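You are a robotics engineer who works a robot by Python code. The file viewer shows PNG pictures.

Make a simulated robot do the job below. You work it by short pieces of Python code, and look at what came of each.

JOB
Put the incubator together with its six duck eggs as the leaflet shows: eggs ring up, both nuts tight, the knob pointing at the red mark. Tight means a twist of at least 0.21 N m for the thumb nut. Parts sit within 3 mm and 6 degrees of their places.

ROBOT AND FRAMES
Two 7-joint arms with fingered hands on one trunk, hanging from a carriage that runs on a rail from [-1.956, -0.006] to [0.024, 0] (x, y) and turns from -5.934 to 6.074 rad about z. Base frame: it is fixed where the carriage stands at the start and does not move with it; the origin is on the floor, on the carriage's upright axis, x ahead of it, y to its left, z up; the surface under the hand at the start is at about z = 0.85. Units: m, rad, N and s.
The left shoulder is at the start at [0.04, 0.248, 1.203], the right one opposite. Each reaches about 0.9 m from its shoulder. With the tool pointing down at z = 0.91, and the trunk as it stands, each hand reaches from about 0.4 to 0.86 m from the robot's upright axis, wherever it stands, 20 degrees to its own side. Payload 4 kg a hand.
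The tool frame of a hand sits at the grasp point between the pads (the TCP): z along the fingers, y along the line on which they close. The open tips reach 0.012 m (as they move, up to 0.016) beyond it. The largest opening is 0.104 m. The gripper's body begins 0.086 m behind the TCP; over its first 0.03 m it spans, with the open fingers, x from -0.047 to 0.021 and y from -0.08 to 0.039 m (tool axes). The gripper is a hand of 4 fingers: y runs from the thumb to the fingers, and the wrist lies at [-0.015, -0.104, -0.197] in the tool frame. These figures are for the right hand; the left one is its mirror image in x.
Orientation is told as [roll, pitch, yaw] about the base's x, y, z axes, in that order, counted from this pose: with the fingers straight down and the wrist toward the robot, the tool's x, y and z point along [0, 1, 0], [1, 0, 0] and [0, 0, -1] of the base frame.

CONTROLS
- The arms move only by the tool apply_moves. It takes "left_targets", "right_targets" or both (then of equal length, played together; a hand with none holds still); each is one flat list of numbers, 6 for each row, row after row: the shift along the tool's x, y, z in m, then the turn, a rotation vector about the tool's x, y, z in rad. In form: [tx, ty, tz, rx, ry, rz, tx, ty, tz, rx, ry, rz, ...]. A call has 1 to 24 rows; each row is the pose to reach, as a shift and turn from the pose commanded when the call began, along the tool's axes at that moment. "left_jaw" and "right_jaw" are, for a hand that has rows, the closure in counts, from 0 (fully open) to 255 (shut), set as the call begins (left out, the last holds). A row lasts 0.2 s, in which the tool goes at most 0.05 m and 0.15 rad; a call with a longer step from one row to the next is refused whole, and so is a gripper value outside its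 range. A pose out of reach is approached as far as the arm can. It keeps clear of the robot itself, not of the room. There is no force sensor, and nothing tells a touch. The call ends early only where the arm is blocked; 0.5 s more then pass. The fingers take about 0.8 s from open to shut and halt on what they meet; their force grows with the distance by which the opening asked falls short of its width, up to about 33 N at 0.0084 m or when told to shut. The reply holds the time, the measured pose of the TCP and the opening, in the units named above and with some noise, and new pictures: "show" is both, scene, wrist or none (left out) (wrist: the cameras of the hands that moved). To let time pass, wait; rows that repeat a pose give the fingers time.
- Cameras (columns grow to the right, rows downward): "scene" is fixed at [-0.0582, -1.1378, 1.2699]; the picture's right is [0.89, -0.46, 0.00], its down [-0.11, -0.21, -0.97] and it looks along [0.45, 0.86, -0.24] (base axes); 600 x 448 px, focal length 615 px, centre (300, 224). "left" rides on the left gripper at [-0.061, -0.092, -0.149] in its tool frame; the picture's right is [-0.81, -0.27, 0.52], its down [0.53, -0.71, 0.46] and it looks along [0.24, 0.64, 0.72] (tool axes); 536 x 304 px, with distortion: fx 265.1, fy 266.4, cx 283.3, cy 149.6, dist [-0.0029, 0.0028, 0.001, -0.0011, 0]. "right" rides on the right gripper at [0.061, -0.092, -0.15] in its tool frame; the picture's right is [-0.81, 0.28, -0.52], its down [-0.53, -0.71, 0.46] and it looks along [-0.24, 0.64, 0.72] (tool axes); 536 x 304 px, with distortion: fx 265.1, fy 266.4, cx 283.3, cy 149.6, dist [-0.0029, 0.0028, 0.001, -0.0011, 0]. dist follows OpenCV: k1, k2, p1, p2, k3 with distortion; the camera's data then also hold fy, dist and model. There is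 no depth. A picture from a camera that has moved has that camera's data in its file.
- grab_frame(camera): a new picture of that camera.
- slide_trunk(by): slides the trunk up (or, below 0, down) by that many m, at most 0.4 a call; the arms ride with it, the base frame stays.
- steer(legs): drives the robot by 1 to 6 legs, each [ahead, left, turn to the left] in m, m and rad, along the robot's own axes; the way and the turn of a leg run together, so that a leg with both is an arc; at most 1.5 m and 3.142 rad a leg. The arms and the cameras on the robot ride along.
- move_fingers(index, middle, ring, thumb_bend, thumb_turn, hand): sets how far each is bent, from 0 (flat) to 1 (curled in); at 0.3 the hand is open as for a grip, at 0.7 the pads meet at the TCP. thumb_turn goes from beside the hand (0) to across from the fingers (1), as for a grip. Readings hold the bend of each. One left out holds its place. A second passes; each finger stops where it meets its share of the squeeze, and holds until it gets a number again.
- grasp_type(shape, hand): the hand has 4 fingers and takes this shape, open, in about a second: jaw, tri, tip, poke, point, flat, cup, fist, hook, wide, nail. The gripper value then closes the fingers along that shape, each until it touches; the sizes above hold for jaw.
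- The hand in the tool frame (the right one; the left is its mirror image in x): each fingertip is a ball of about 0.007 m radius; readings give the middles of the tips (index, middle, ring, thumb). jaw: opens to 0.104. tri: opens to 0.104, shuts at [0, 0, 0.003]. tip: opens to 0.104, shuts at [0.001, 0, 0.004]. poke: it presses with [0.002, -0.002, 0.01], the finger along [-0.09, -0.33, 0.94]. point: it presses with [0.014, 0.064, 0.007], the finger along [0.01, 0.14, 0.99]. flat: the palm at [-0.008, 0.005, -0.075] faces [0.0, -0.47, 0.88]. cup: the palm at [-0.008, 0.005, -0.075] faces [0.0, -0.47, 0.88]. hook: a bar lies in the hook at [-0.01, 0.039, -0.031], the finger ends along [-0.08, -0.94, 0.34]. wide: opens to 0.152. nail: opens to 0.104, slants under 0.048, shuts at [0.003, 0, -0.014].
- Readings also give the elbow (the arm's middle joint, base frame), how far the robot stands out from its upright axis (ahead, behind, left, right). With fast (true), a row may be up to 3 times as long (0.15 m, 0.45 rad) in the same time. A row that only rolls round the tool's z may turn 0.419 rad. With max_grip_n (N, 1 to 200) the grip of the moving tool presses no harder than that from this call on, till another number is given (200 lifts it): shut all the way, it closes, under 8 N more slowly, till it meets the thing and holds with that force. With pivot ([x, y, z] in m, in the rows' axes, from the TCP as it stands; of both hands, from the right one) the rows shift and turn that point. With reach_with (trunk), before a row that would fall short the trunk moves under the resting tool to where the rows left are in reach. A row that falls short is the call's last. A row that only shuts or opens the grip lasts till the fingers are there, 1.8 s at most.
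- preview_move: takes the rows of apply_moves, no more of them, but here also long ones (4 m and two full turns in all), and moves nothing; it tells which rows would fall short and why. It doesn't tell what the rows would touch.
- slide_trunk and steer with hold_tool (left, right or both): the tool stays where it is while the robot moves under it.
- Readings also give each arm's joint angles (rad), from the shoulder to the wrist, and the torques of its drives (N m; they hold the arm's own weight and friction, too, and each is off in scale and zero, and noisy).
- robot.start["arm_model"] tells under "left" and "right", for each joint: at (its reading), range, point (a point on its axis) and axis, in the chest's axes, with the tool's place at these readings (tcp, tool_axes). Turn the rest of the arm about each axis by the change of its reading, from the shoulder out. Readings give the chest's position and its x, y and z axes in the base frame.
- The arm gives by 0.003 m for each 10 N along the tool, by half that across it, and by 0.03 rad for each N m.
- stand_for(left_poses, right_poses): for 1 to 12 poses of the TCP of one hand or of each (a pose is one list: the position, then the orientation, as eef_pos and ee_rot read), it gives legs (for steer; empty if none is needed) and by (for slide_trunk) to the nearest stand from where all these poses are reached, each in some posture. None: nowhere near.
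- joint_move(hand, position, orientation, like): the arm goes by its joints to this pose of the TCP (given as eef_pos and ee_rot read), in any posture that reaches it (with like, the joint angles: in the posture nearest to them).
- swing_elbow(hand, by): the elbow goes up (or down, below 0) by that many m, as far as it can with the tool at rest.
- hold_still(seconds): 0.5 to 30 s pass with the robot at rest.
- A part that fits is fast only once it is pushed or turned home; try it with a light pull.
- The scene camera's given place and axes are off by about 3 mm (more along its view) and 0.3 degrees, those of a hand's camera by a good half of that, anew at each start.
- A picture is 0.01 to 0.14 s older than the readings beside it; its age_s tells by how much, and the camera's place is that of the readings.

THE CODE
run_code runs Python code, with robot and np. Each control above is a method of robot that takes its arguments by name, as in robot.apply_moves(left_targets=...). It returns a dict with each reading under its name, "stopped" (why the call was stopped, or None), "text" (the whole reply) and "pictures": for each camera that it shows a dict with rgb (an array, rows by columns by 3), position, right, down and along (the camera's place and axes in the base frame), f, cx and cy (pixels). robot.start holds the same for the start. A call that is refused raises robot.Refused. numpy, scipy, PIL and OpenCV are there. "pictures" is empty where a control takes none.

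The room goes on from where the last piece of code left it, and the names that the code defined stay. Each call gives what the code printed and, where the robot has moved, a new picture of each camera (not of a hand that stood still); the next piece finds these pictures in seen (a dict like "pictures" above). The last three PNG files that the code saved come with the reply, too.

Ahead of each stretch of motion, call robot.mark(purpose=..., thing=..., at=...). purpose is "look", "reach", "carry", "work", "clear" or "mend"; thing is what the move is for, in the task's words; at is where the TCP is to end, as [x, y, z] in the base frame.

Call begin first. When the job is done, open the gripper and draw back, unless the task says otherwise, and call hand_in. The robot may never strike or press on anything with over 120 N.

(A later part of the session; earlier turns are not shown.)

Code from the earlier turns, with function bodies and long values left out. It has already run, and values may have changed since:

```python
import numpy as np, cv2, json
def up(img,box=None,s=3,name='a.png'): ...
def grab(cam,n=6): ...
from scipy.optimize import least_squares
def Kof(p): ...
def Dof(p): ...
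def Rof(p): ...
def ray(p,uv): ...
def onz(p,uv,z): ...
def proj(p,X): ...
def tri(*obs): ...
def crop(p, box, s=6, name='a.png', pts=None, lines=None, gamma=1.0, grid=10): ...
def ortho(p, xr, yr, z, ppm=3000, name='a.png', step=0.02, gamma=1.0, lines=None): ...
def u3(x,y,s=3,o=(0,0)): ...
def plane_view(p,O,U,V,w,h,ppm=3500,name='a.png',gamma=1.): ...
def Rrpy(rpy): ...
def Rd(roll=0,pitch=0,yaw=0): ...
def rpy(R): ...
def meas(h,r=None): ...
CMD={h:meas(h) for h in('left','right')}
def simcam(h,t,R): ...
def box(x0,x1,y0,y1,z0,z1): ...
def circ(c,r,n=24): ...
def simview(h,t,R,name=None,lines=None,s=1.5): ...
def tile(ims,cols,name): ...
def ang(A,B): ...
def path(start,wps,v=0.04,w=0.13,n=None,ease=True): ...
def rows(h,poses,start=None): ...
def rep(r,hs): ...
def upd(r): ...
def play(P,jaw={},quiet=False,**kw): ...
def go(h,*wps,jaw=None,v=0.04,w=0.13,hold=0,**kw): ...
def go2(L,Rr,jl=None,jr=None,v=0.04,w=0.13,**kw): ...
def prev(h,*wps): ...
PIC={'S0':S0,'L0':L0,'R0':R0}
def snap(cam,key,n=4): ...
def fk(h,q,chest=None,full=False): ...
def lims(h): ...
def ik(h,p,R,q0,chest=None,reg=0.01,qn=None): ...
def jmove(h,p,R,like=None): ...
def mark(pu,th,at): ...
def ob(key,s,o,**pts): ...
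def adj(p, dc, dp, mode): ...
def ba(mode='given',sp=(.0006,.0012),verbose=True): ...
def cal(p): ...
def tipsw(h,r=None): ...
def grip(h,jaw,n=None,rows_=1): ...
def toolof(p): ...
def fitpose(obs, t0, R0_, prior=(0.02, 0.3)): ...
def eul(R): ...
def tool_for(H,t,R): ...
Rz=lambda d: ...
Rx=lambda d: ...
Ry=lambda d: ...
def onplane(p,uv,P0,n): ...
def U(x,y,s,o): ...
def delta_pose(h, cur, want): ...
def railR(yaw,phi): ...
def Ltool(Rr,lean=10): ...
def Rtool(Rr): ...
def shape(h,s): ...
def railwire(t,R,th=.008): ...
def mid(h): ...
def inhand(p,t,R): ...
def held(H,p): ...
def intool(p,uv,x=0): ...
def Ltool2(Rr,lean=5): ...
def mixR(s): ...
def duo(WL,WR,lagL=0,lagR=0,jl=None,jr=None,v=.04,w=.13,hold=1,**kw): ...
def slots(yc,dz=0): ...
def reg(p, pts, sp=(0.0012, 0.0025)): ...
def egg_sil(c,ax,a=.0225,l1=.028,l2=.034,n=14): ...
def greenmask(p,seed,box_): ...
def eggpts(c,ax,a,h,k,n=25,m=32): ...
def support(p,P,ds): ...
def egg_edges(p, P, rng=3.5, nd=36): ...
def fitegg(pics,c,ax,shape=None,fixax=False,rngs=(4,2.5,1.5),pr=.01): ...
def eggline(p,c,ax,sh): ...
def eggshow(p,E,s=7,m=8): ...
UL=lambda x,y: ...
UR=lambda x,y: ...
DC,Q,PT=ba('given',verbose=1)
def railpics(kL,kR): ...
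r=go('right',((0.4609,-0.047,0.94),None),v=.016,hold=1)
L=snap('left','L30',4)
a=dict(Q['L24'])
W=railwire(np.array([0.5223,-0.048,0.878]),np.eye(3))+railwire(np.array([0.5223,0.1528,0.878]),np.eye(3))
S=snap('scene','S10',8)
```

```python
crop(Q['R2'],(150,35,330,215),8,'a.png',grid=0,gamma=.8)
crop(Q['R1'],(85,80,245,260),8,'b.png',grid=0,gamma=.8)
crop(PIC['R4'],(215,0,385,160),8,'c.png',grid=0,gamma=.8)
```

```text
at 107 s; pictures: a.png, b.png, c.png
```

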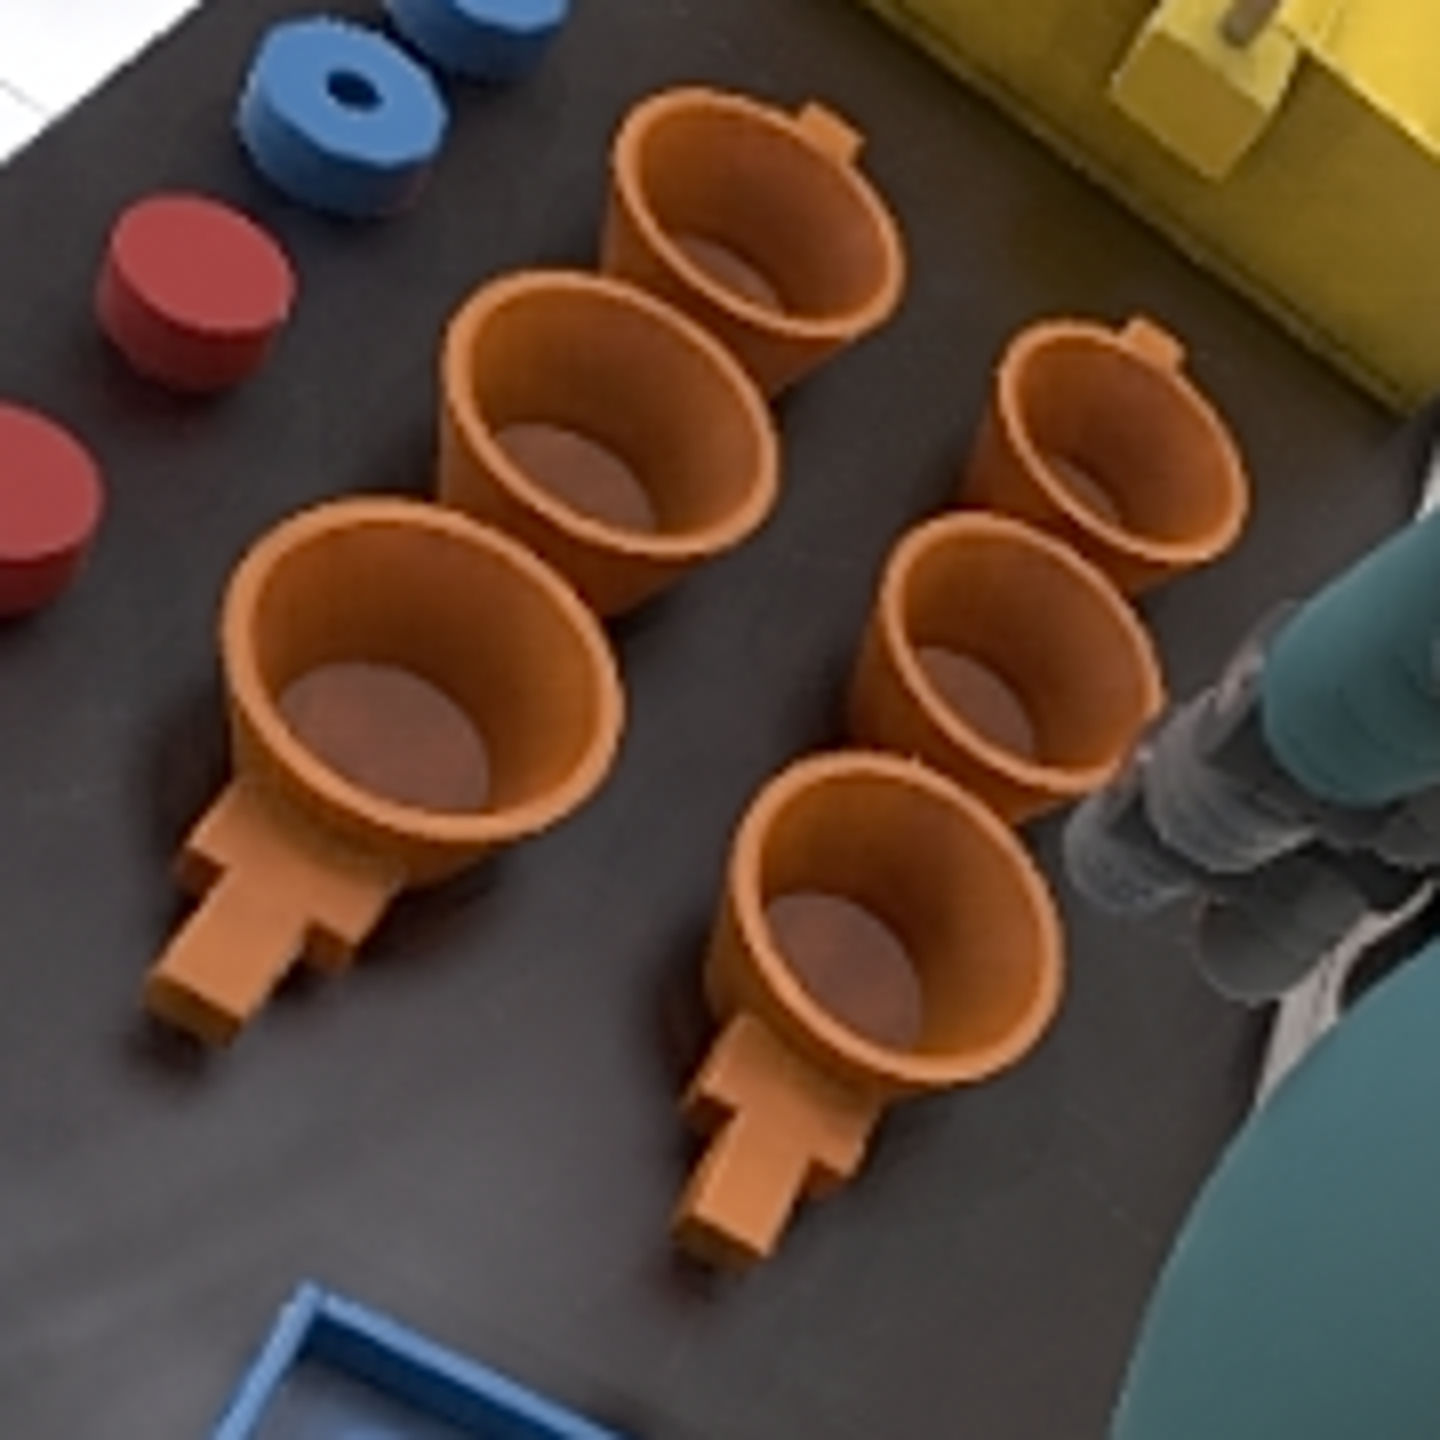

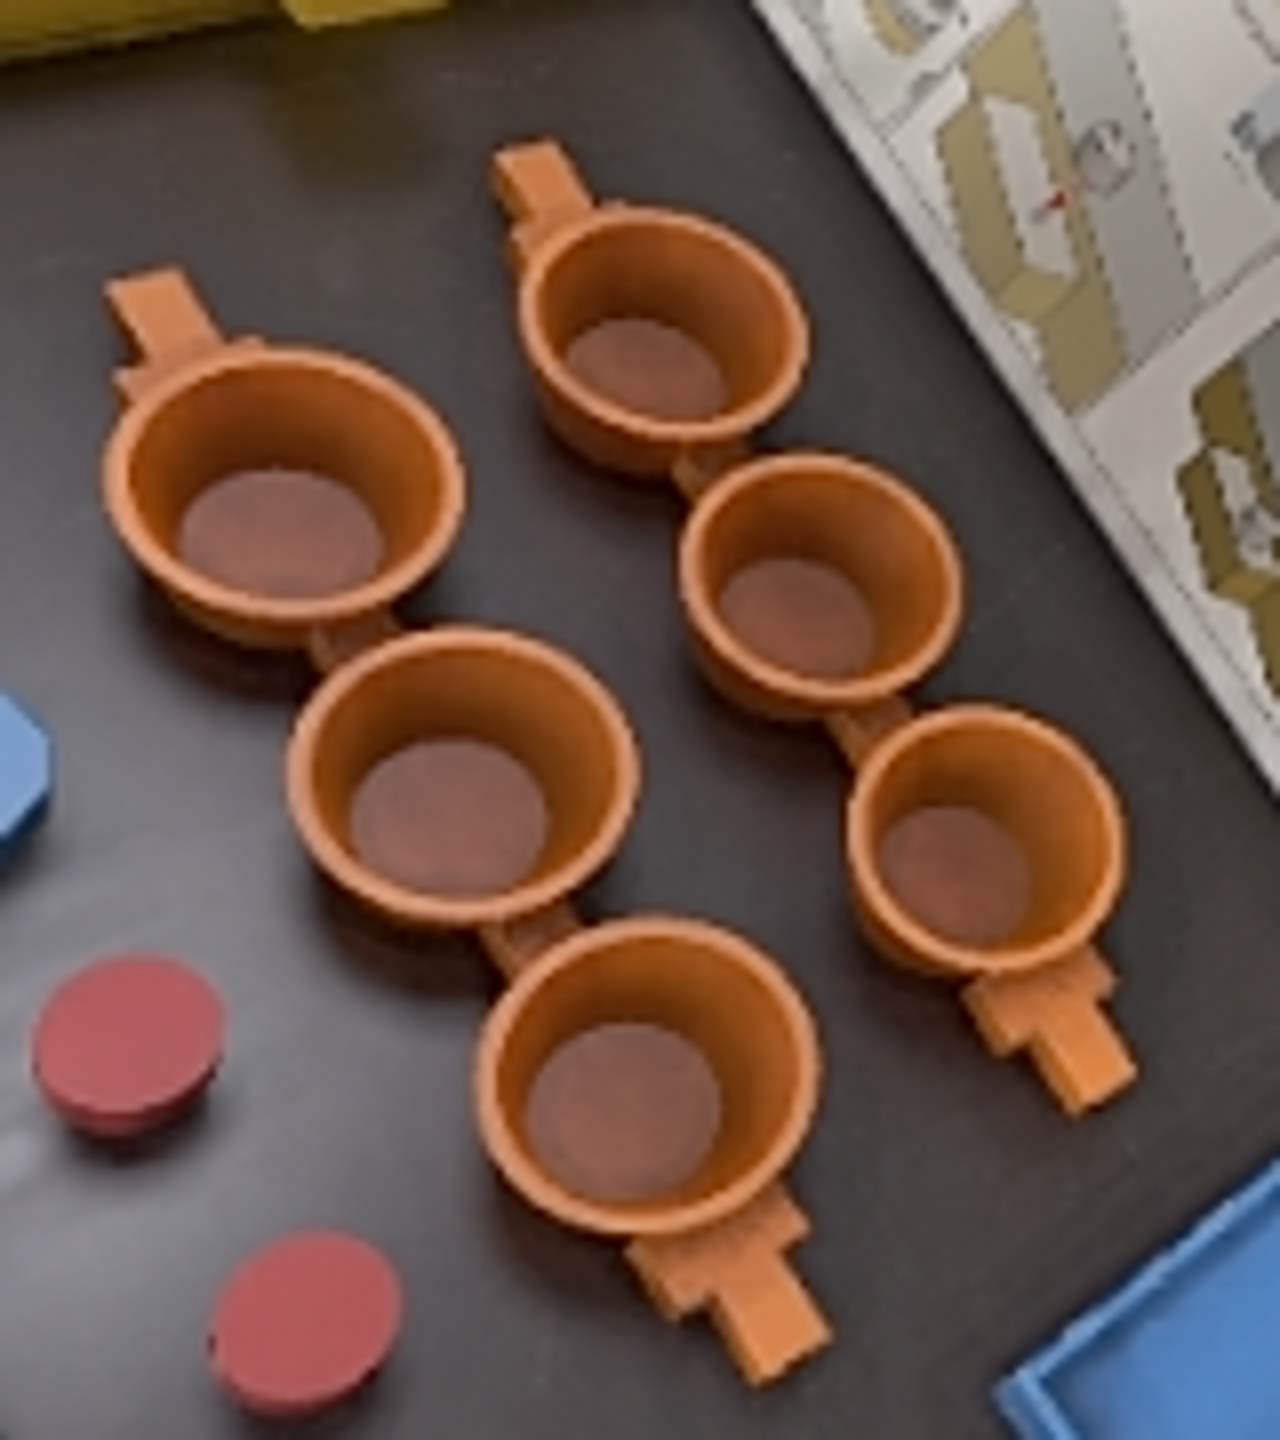

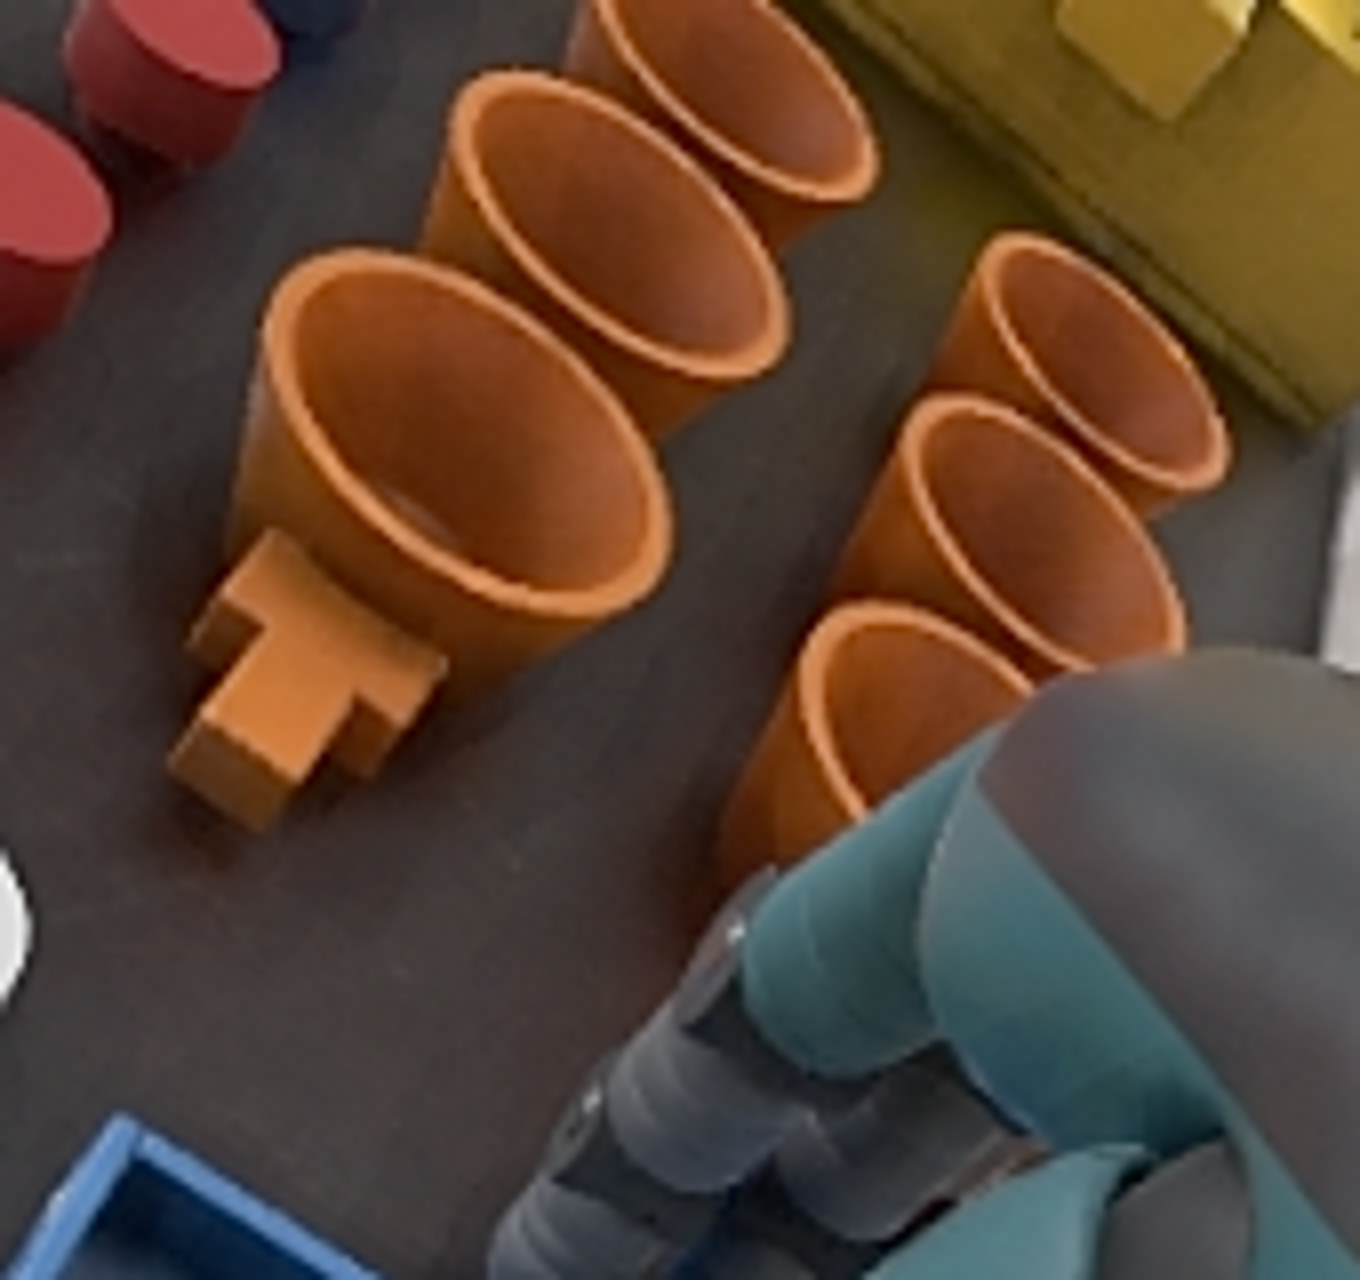

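```python
R4=cal(PIC['R4'])
def rk_pt(name,g):
    # g: La, wa, Ls, ws, zt, zb ; model origin: bottom centre of the middle cup
    La,wa,Ls,ws,zt,zb=g
    k,sy,sx,zz=name
    return np.array([sx*(wa if k in 'aj' else ws),sy*(La if k=='a' else Ls),zt if zz=='t' else zb])
o2=(150,35);o1=(85,80);o4=(215,0)
ob_=[(0,Q['R2'],('a',-1,-1,'t'),u3(152,972,8,o2)),(0,Q['R2'],('a',-1,1,'t'),u3(245,1020,8,o2)),(0,Q['R2'],('a',-1,-1,'b'),u3(142,1005,8,o2)),(0,Q['R2'],('a',-1,1,'b'),u3(232,1047,8,o2)),
(0,Q['R2'],('s',-1,-1,'t'),u3(188,845,8,o2)),(0,Q['R2'],('s',-1,1,'t'),u3(358,940,8,o2)),(0,Q['R2'],('j',-1,-1,'t'),u3(226,868,8,o2)),(0,Q['R2'],('j',-1,1,'t'),u3(312,918,8,o2)),
(1,Q['R2'],('a',-1,-1,'t'),u3(680,1212,8,o2)),(1,Q['R2'],('a',-1,1,'t'),u3(772,1255,8,o2)),(1,Q['R2'],('s',-1,-1,'t'),u3(693,1088,8,o2)),(1,Q['R2'],('s',-1,1,'t'),u3(855,1175,8,o2)),
(0,Q['R2'],('a',1,-1,'t'),u3(813,100,8,o2)),(0,Q['R2'],('a',1,1,'t'),u3(866,138,8,o2)),(1,Q['R2'],('a',1,-1,'t'),u3(1140,316,8,o2)),(1,Q['R2'],('a',1,1,'t'),u3(1186,350,8,o2)),
(0,Q['R1'],('a',1,-1,'t'),u3(108,282,8,o1)),(0,Q['R1'],('a',1,1,'t'),u3(178,267,8,o1)),(0,Q['R1'],('s',1,-1,'t'),u3(115,375,8,o1)),(0,Q['R1'],('s',1,1,'t'),u3(260,340,8,o1)),
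(0,Q['R1'],('a',-1,-1,'t'),u3(765,1378,8,o1)),(0,Q['R1'],('a',-1,1,'t'),u3(832,1338,8,o1)),(0,Q['R1'],('s',-1,-1,'t'),u3(680,1312,8,o1)),(0,Q['R1'],('s',-1,1,'t'),u3(810,1228,8,o1)),
(1,Q['R1'],('a',1,-1,'t'),u3(497,150,8,o1)),(1,Q['R1'],('a',1,1,'t'),u3(552,140,8,o1)),(1,Q['R1'],('a',-1,-1,'t'),u3(1082,1112,8,o1)),(1,Q['R1'],('a',-1,1,'t'),u3(1137,1075,8,o1)),(1,Q['R1'],('s',-1,-1,'t'),u3(1010,1048,8,o1)),(1,Q['R1'],('s',-1,1,'t'),u3(1116,982,8,o1)),
(0,R4,('a',-1,-1,'t'),u3(203,716,8,o4)),(0,R4,('a',-1,1,'t'),u3(298,788,8,o4)),(0,R4,('a',-1,-1,'b'),u3(167,768,8,o4)),(0,R4,('a',-1,1,'b'),u3(260,832,8,o4)),(0,R4,('s',-1,-1,'t'),u3(218,597,8,o4)),(0,R4,('s',-1,1,'t'),u3(402,730,8,o4)),(0,R4,('s',-1,-1,'b'),u3(187,645,8,o4)),(0,R4,('s',-1,1,'b'),u3(368,782,8,o4))]
def f(x):
    o=[]
    for i,p,n,uv in ob_:
        X=np.array([x[3*i],x[3*i+1],.85])+Rz(x[3*i+2])@rk_pt(n,x[6:12])
        if p is R4: X=X+x[12:15]
        o+=list(proj(p,X)-uv)
    return np.r_[o,x[12:15]/.002*.4]
s=least_squares(f,np.r_[.4707,-.2443,0,.5438,-.2354,0,.1115,.006,.095,.012,.016,.006,0,0,0],x_scale=[.001,.001,.5]*2+[.001]*9)
print(s.x.round(4)); print(s.fun.round(1))
RKG=s.x[6:12].copy(); RK=[(np.array([s.x[3*i],s.x[3*i+1],.85]),Rz(s.x[3*i+2])) for i in (0,1)]
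def rackwire(t,R,rr=.026,hh=.027,rb=.019,pit=.0605):
    La,wa,Ls,ws,zt,zb=RKG; L=[]
    for k in(-1,0,1):
        L.append(circ((0,k*pit,hh),rr,36)); L.append(circ((0,k*pit,0),rb,24))
    for sy in(1,-1):
        for z in(zt,zb): L.append([(-ws,sy*(Ls-.012),z),(-ws,sy*Ls,z),(-wa,sy*Ls,z),(-wa,sy*La,z),(wa,sy*La,z),(wa,sy*Ls,z),(ws,sy*Ls,z),(ws,sy*(Ls-.012),z)])
    return [[t+R@np.array(q) for q in l] for l in L]
W=rackwire(*RK[0])+rackwire(*RK[1])
crop(Q['R2'],(150,35,330,215),7,'a.png',grid=0,gamma=.8,lines=W)
crop(Q['R1'],(85,80,245,260),7,'b.png',grid=0,gamma=.8,lines=W)
a=dict(Q['S0']); a['rgb']=PIC['S10']['rgb']
crop(a,(255,265,415,360),10,'c.png',grid=0,gamma=.8,lines=W)
```

```text
[ 0.4705 -0.2434  0.2314  0.5429 -0.2348 -0.5506  0.1121  0.0059  0.0949  0.012   0.0154  0.0069  0.0009  0.0007 -0.0017]
[ 0.2 -0.3 -0.1  0.2 -0.3 -0.6 -0.6  0.4 -0.3 -0.3  0.   0.7  0.5  0.1  0.4  0.3  0.9 -0.3 -1.   0.2  0.9 -0.3 -0.9  0.3 -0.1 -0.1 -0.1  0.1 -0.1 -0.4  0.
 -0.1 -0.4  0.4  0.1  0.  -0.1 -0.2  0.2 -0.7  0.2  0.1 -0.2 -0.3 -0.2 -0.1 -0.1 -0.  -0.   0.4  0.4  0.1  0.4 -0.5 -0.2  0.1  0.1 -0.2 -0.3  0.3 -0.4  0.1
 -0.2 -0.   0.  -0.1  0.2  0.5  0.1 -0.4  0.2  0.2  0.   0.  -0.  -0.4  0.2  0.1 -0.3]
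at 107 s; pictures: a.png, b.png, c.png
```

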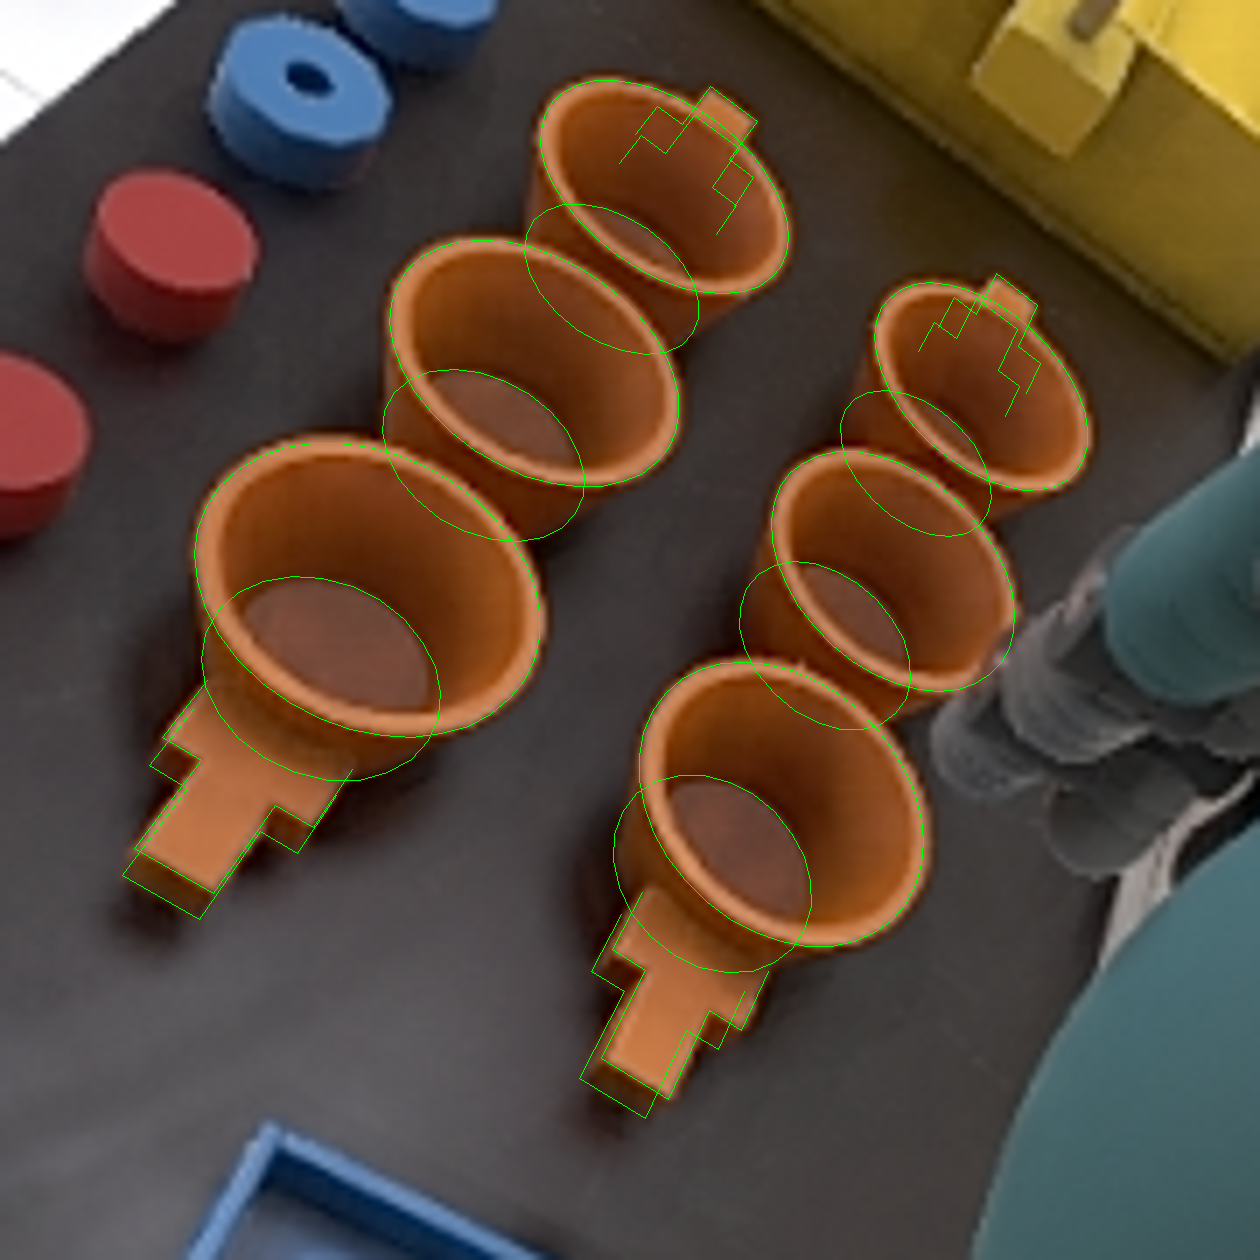

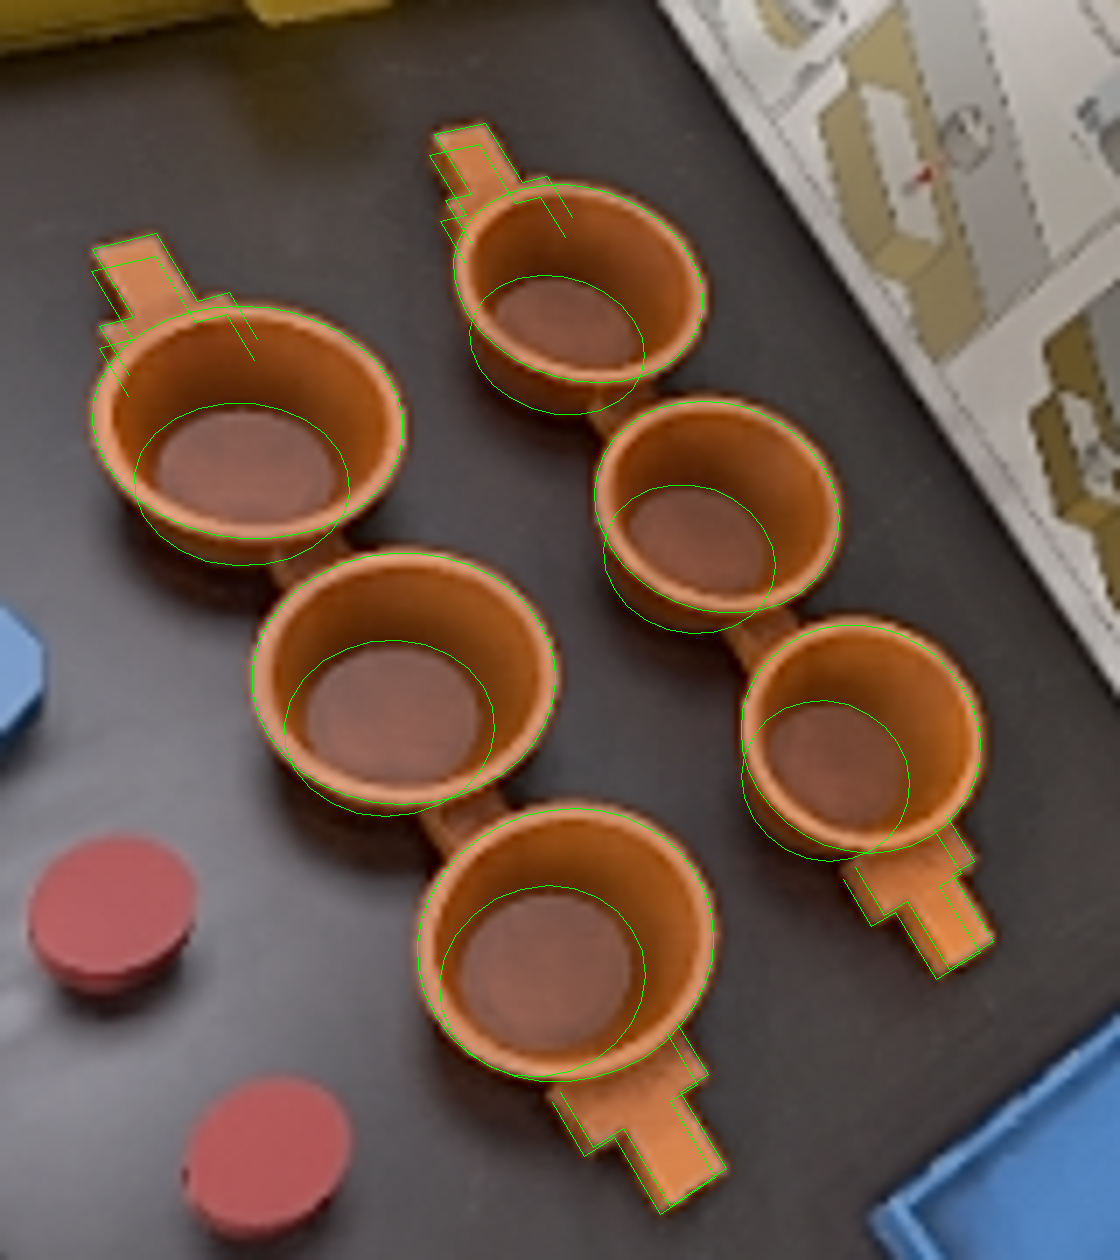

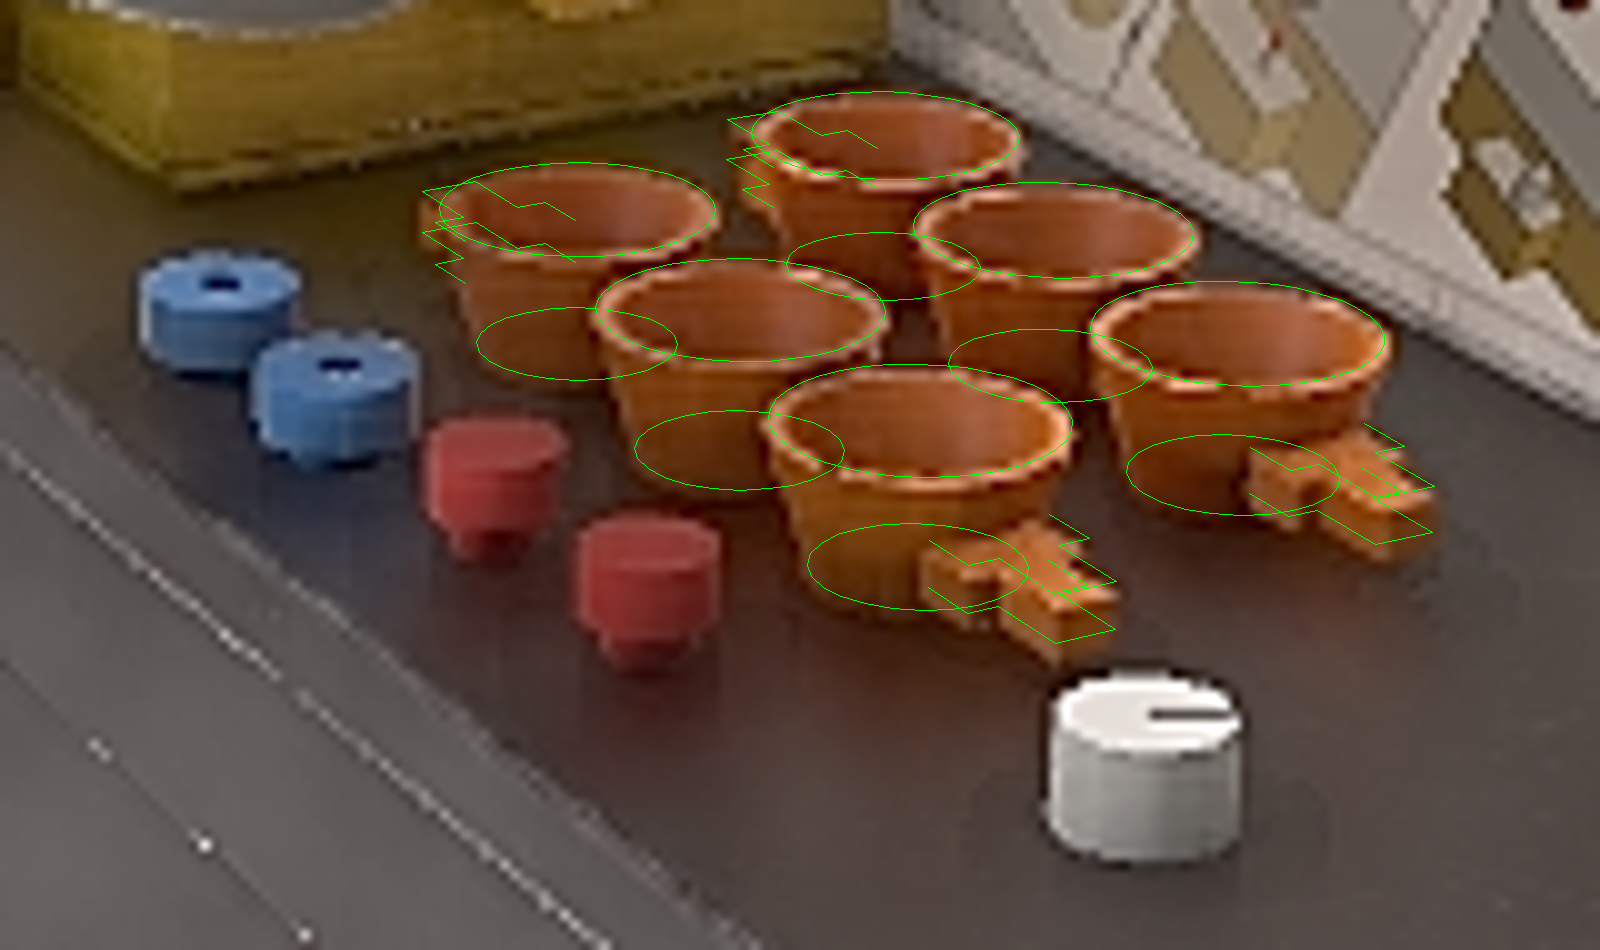

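```python
mark('reach','far egg rack',[0.5429,-0.2348,0.8745])
WR=[((0.463,-0.055,0.997),Rd(0,0,86)),((0.50,-0.17,1.0),Rd(0,0,42)),((0.5429,-0.2348,0.945),Rd(0,0,3)),((0.5429,-0.2348,0.915),Rd(0,0,-0.5))]
WL=[((0.49,0.275,1.0),Rd(0,0,-52))]
r=duo(WL,WR,jr=117,hold=2)
print(tipsw('right').round(4))
Rr=snap('right','R37',4); L=snap('left','L31',4)
W=rackwire(*RK[0])+rackwire(*RK[1])
crop(cal(Rr),(0,0,536,304),3,'a.png',grid=0,gamma=.8,lines=W)
crop(cal(L),(0,0,536,304),3,'b.png',grid=0,gamma=.8,lines=railwire(np.array([0.5223,-0.048,0.878]),np.eye(3))+railwire(np.array([0.5223,0.1528,0.878]),np.eye(3)))
```

```text
left t=110.3 pos [0.491  0.277  0.9982] rpy [  0.1   0.  -51.9] err mm [ 1.   2.  -1.8] deg [ 0.1 -0.1  0.1] w 0.0517 q [0.63, 1.17, -0.51, 2.01, 1.52, -1.23, -0.29]
right t=110.3 pos [ 0.5443 -0.2345  0.9146] rpy [ 0.1  0.2 -0.7] err mm [ 1.4  0.3 -0.4] deg [ 0.1  0.2 -0.2] w 0.0558 q [0.98, 1.03, -1.15, 2.03, 0.73, -1.24, 1.02]
[[ 0.5793 -0.2268  0.9105]
 [ 0.5802 -0.2429  0.9112]
 [ 0.5374 -0.2589  0.9696]
 [ 0.5087 -0.234   0.912 ]]
at 110 s; pictures: scene, right, left, a.png, b.png
```

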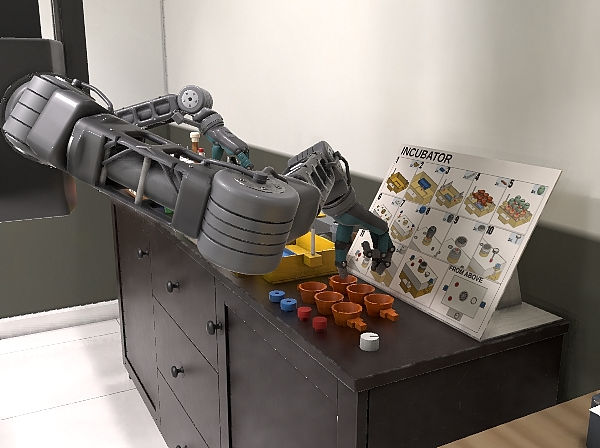

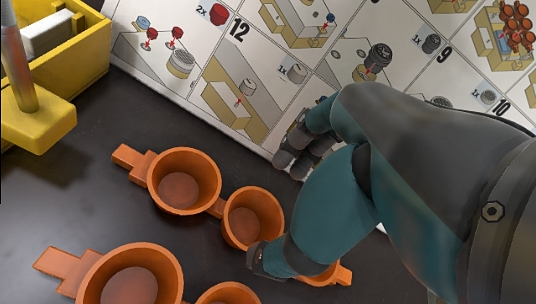

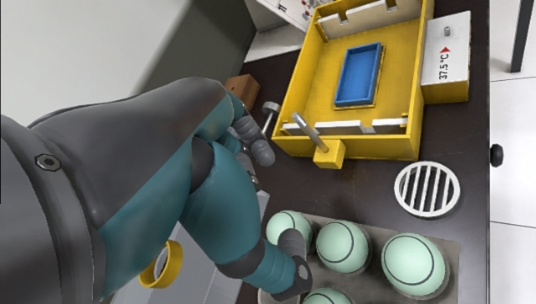

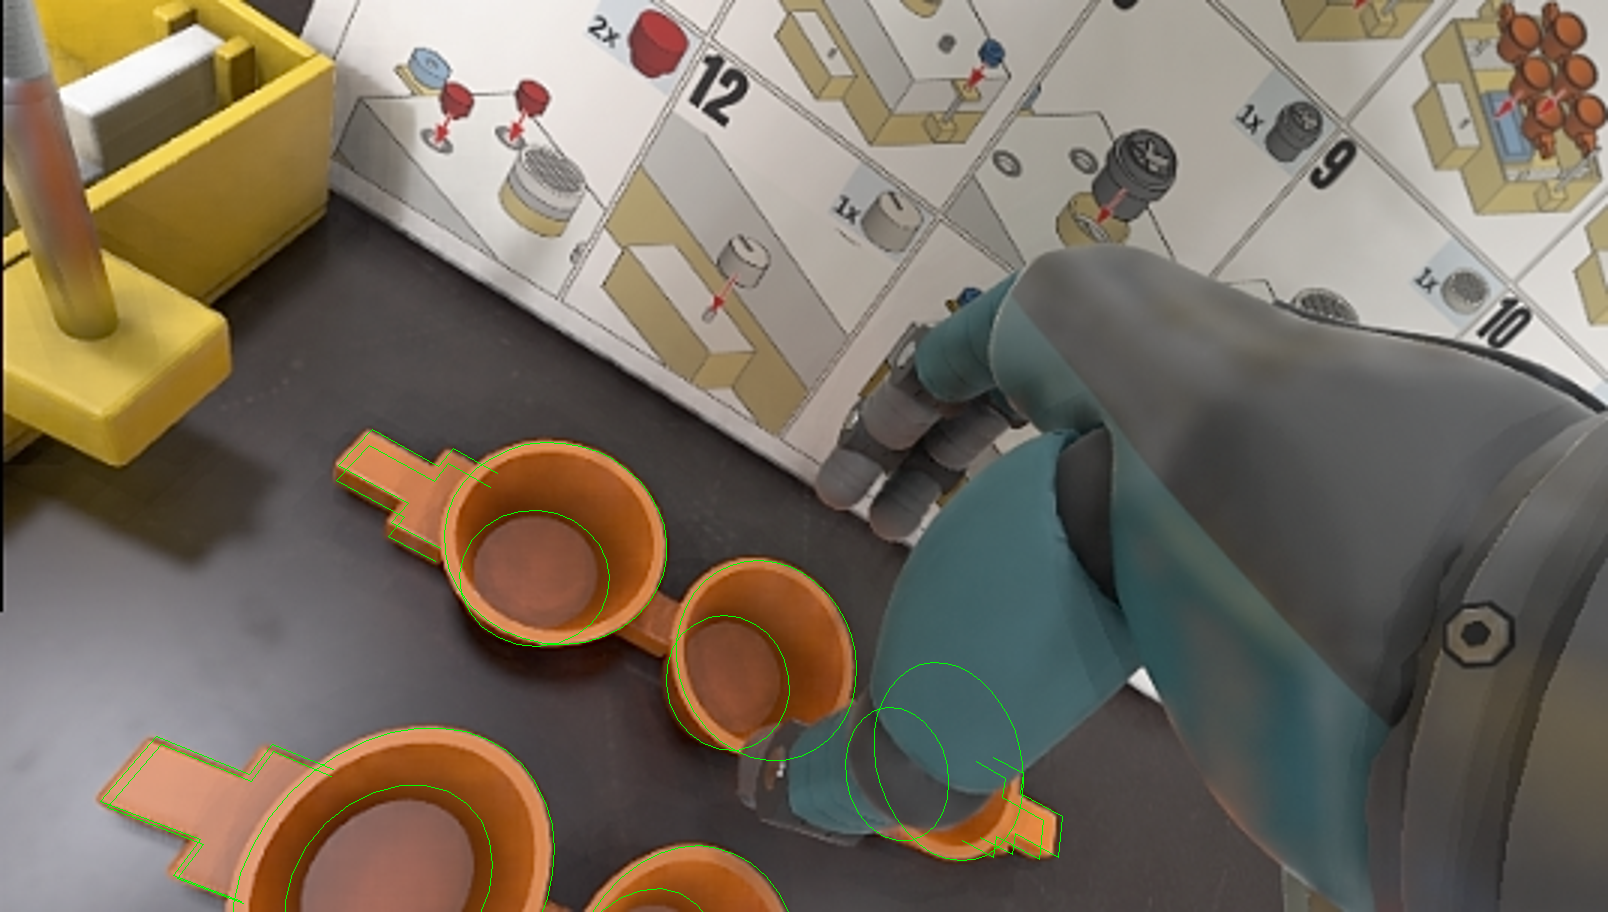

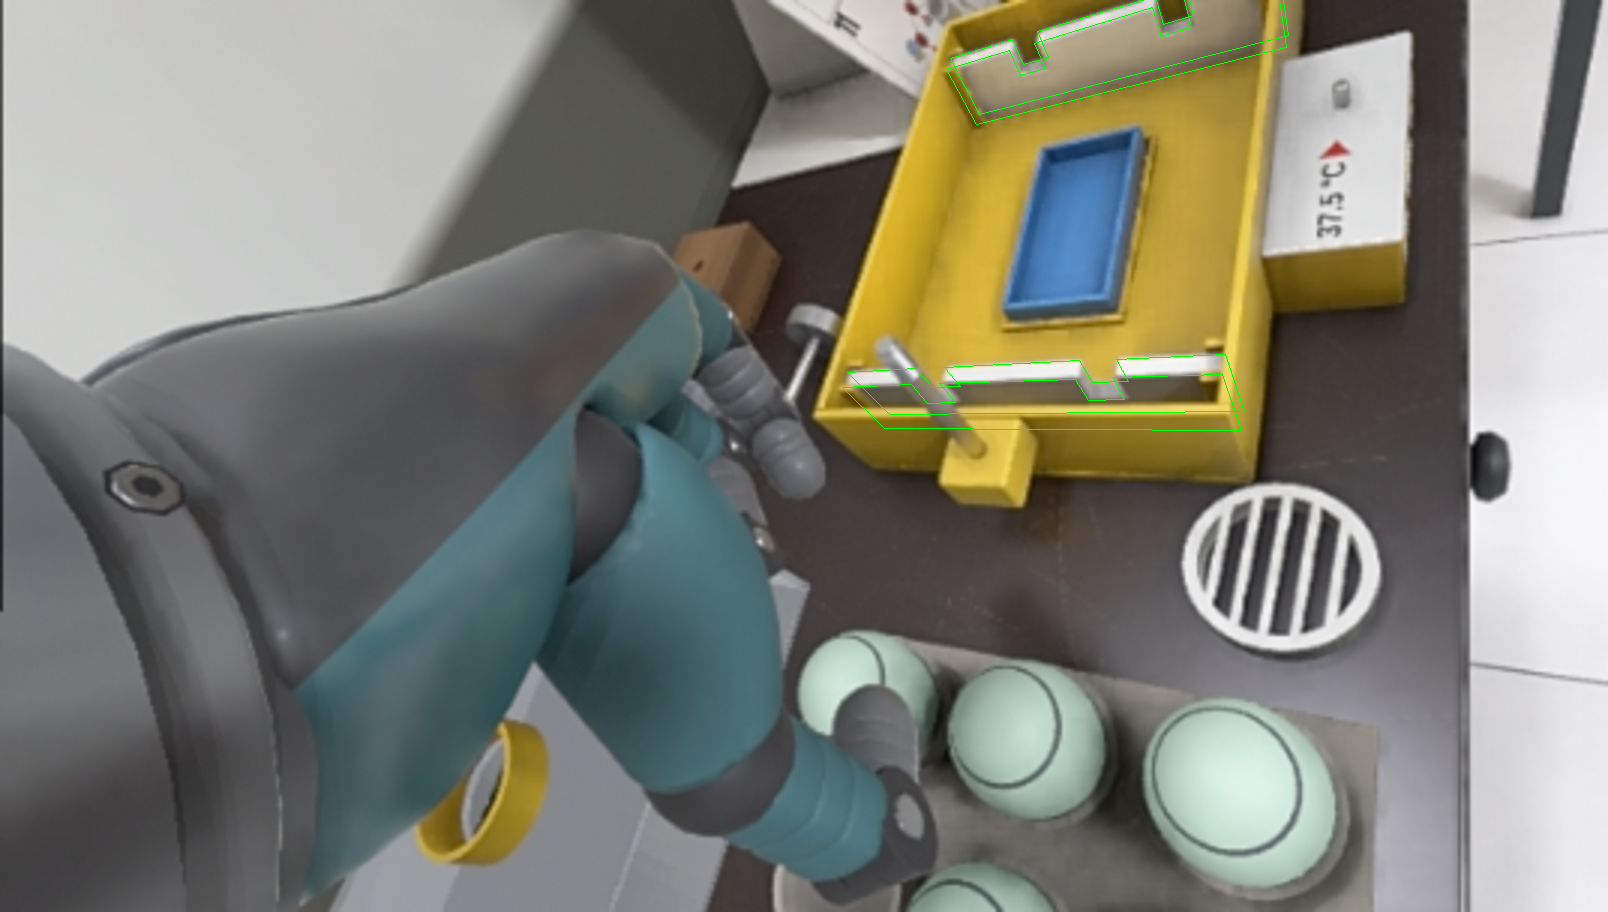

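```python
r=go('right',((0.541,-0.2348,0.895),Rd(0,0,-0.5)),((0.541,-0.2348,0.8735),Rd(0,0,-0.5)),v=.016,hold=1)
print(tipsw('right').round(4))
grip('right',255,10)
print(tipsw('right').round(4))
Rr=snap('right','R38',4)
crop(cal(Rr),(0,60,536,304),3,'a.png',grid=0,gamma=.8,lines=W)
```

```text
right t=111.5 pos [ 0.5401 -0.2334  0.8723] rpy [ 0.1  0.2 -0.7] err mm [-0.9  1.4 -1.2] deg [ 0.1  0.2 -0.2] w 0.0558 q [0.91, 1.02, -1.18, 2.0, 0.65, -1.18, 1.05]
[[ 0.5751 -0.2256  0.8682]
 [ 0.576  -0.2417  0.8689]
 [ 0.5333 -0.2578  0.9273]
 [ 0.5045 -0.233   0.8697]]
right t=112.6 pos [ 0.5401 -0.2337  0.8725] rpy [ 0.1  0.2 -0.7] err mm [-0.9  1.1 -1. ] deg [ 0.1  0.2 -0.2] w 0.0413 q [0.91, 1.02, -1.18, 2.0, 0.65, -1.18, 1.05]
tips [[0.009, 0.0283, 0.0042], [-0.0079, 0.0282, 0.0037], [-0.0255, -0.007, -0.0569], [-0.0004, -0.0275, 0.0029]] [0.54, 0.54, 0.96, 0.54, 1.0]
[[ 0.5685 -0.225   0.8682]
 [ 0.5682 -0.2419  0.8687]
 [ 0.533  -0.2592  0.9294]
 [ 0.5126 -0.2338  0.8697]]
at 113 s; pictures: scene, right, a.png
```

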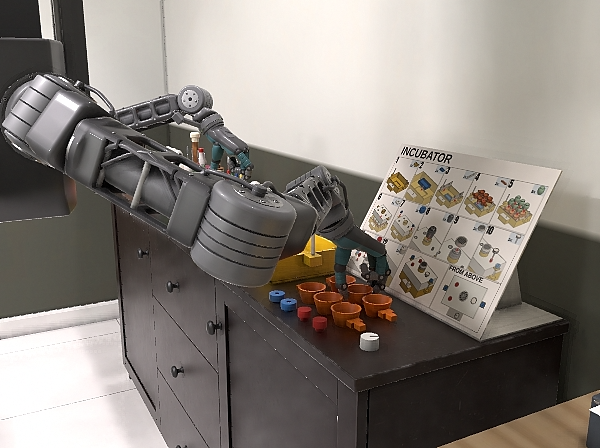

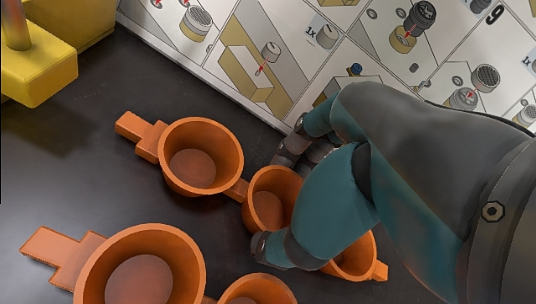

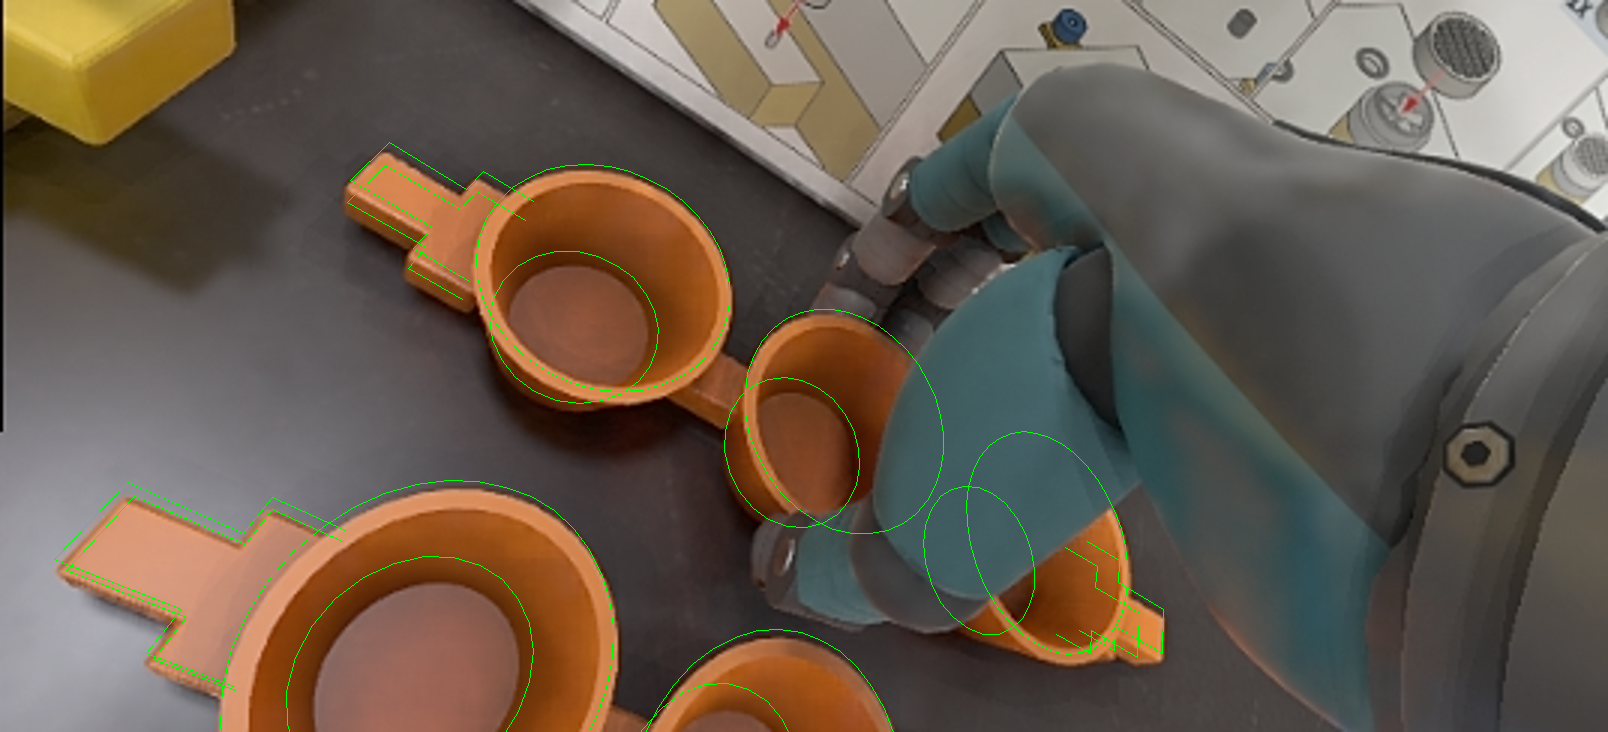

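```python
mark('carry','far egg rack',[0.5586,0.0524,0.902])
r=go('right',((0.541,-0.2348,0.89),None),((0.543,-0.232,0.945),None),v=.022,hold=1)
print(r['right_fingertips'])
Rr=snap('right','R39',4); S=snap('scene','S11',4)
H0=inhand(PIC['R38'],RK[1][0]+np.array([-0.002,0,0]),RK[1][1])
crop(cal(Rr),(90,90,410,304),5,'a.png',grid=0,gamma=.8,lines=rackwire(*held(H0,Rr)))
crop(S,(300,200,420,340),8,'b.png',grid=0,gamma=.8)
```

```text
right t=114.0 pos [ 0.5421 -0.2324  0.9439] rpy [ 0.1  0.1 -0.7] err mm [-0.9 -0.4 -1.1] deg [ 0.1  0.1 -0.2] w 0.0396 q [1.02, 1.03, -1.12, 2.06, 0.78, -1.3, 1.0]
[[0.0079, 0.0274, 0.0043], [-0.0087, 0.0269, 0.0036], [-0.0251, -0.0049, -0.0652], [-0.0004, -0.0275, 0.0029]]
at 114 s; pictures: scene, right, a.png, b.png
```

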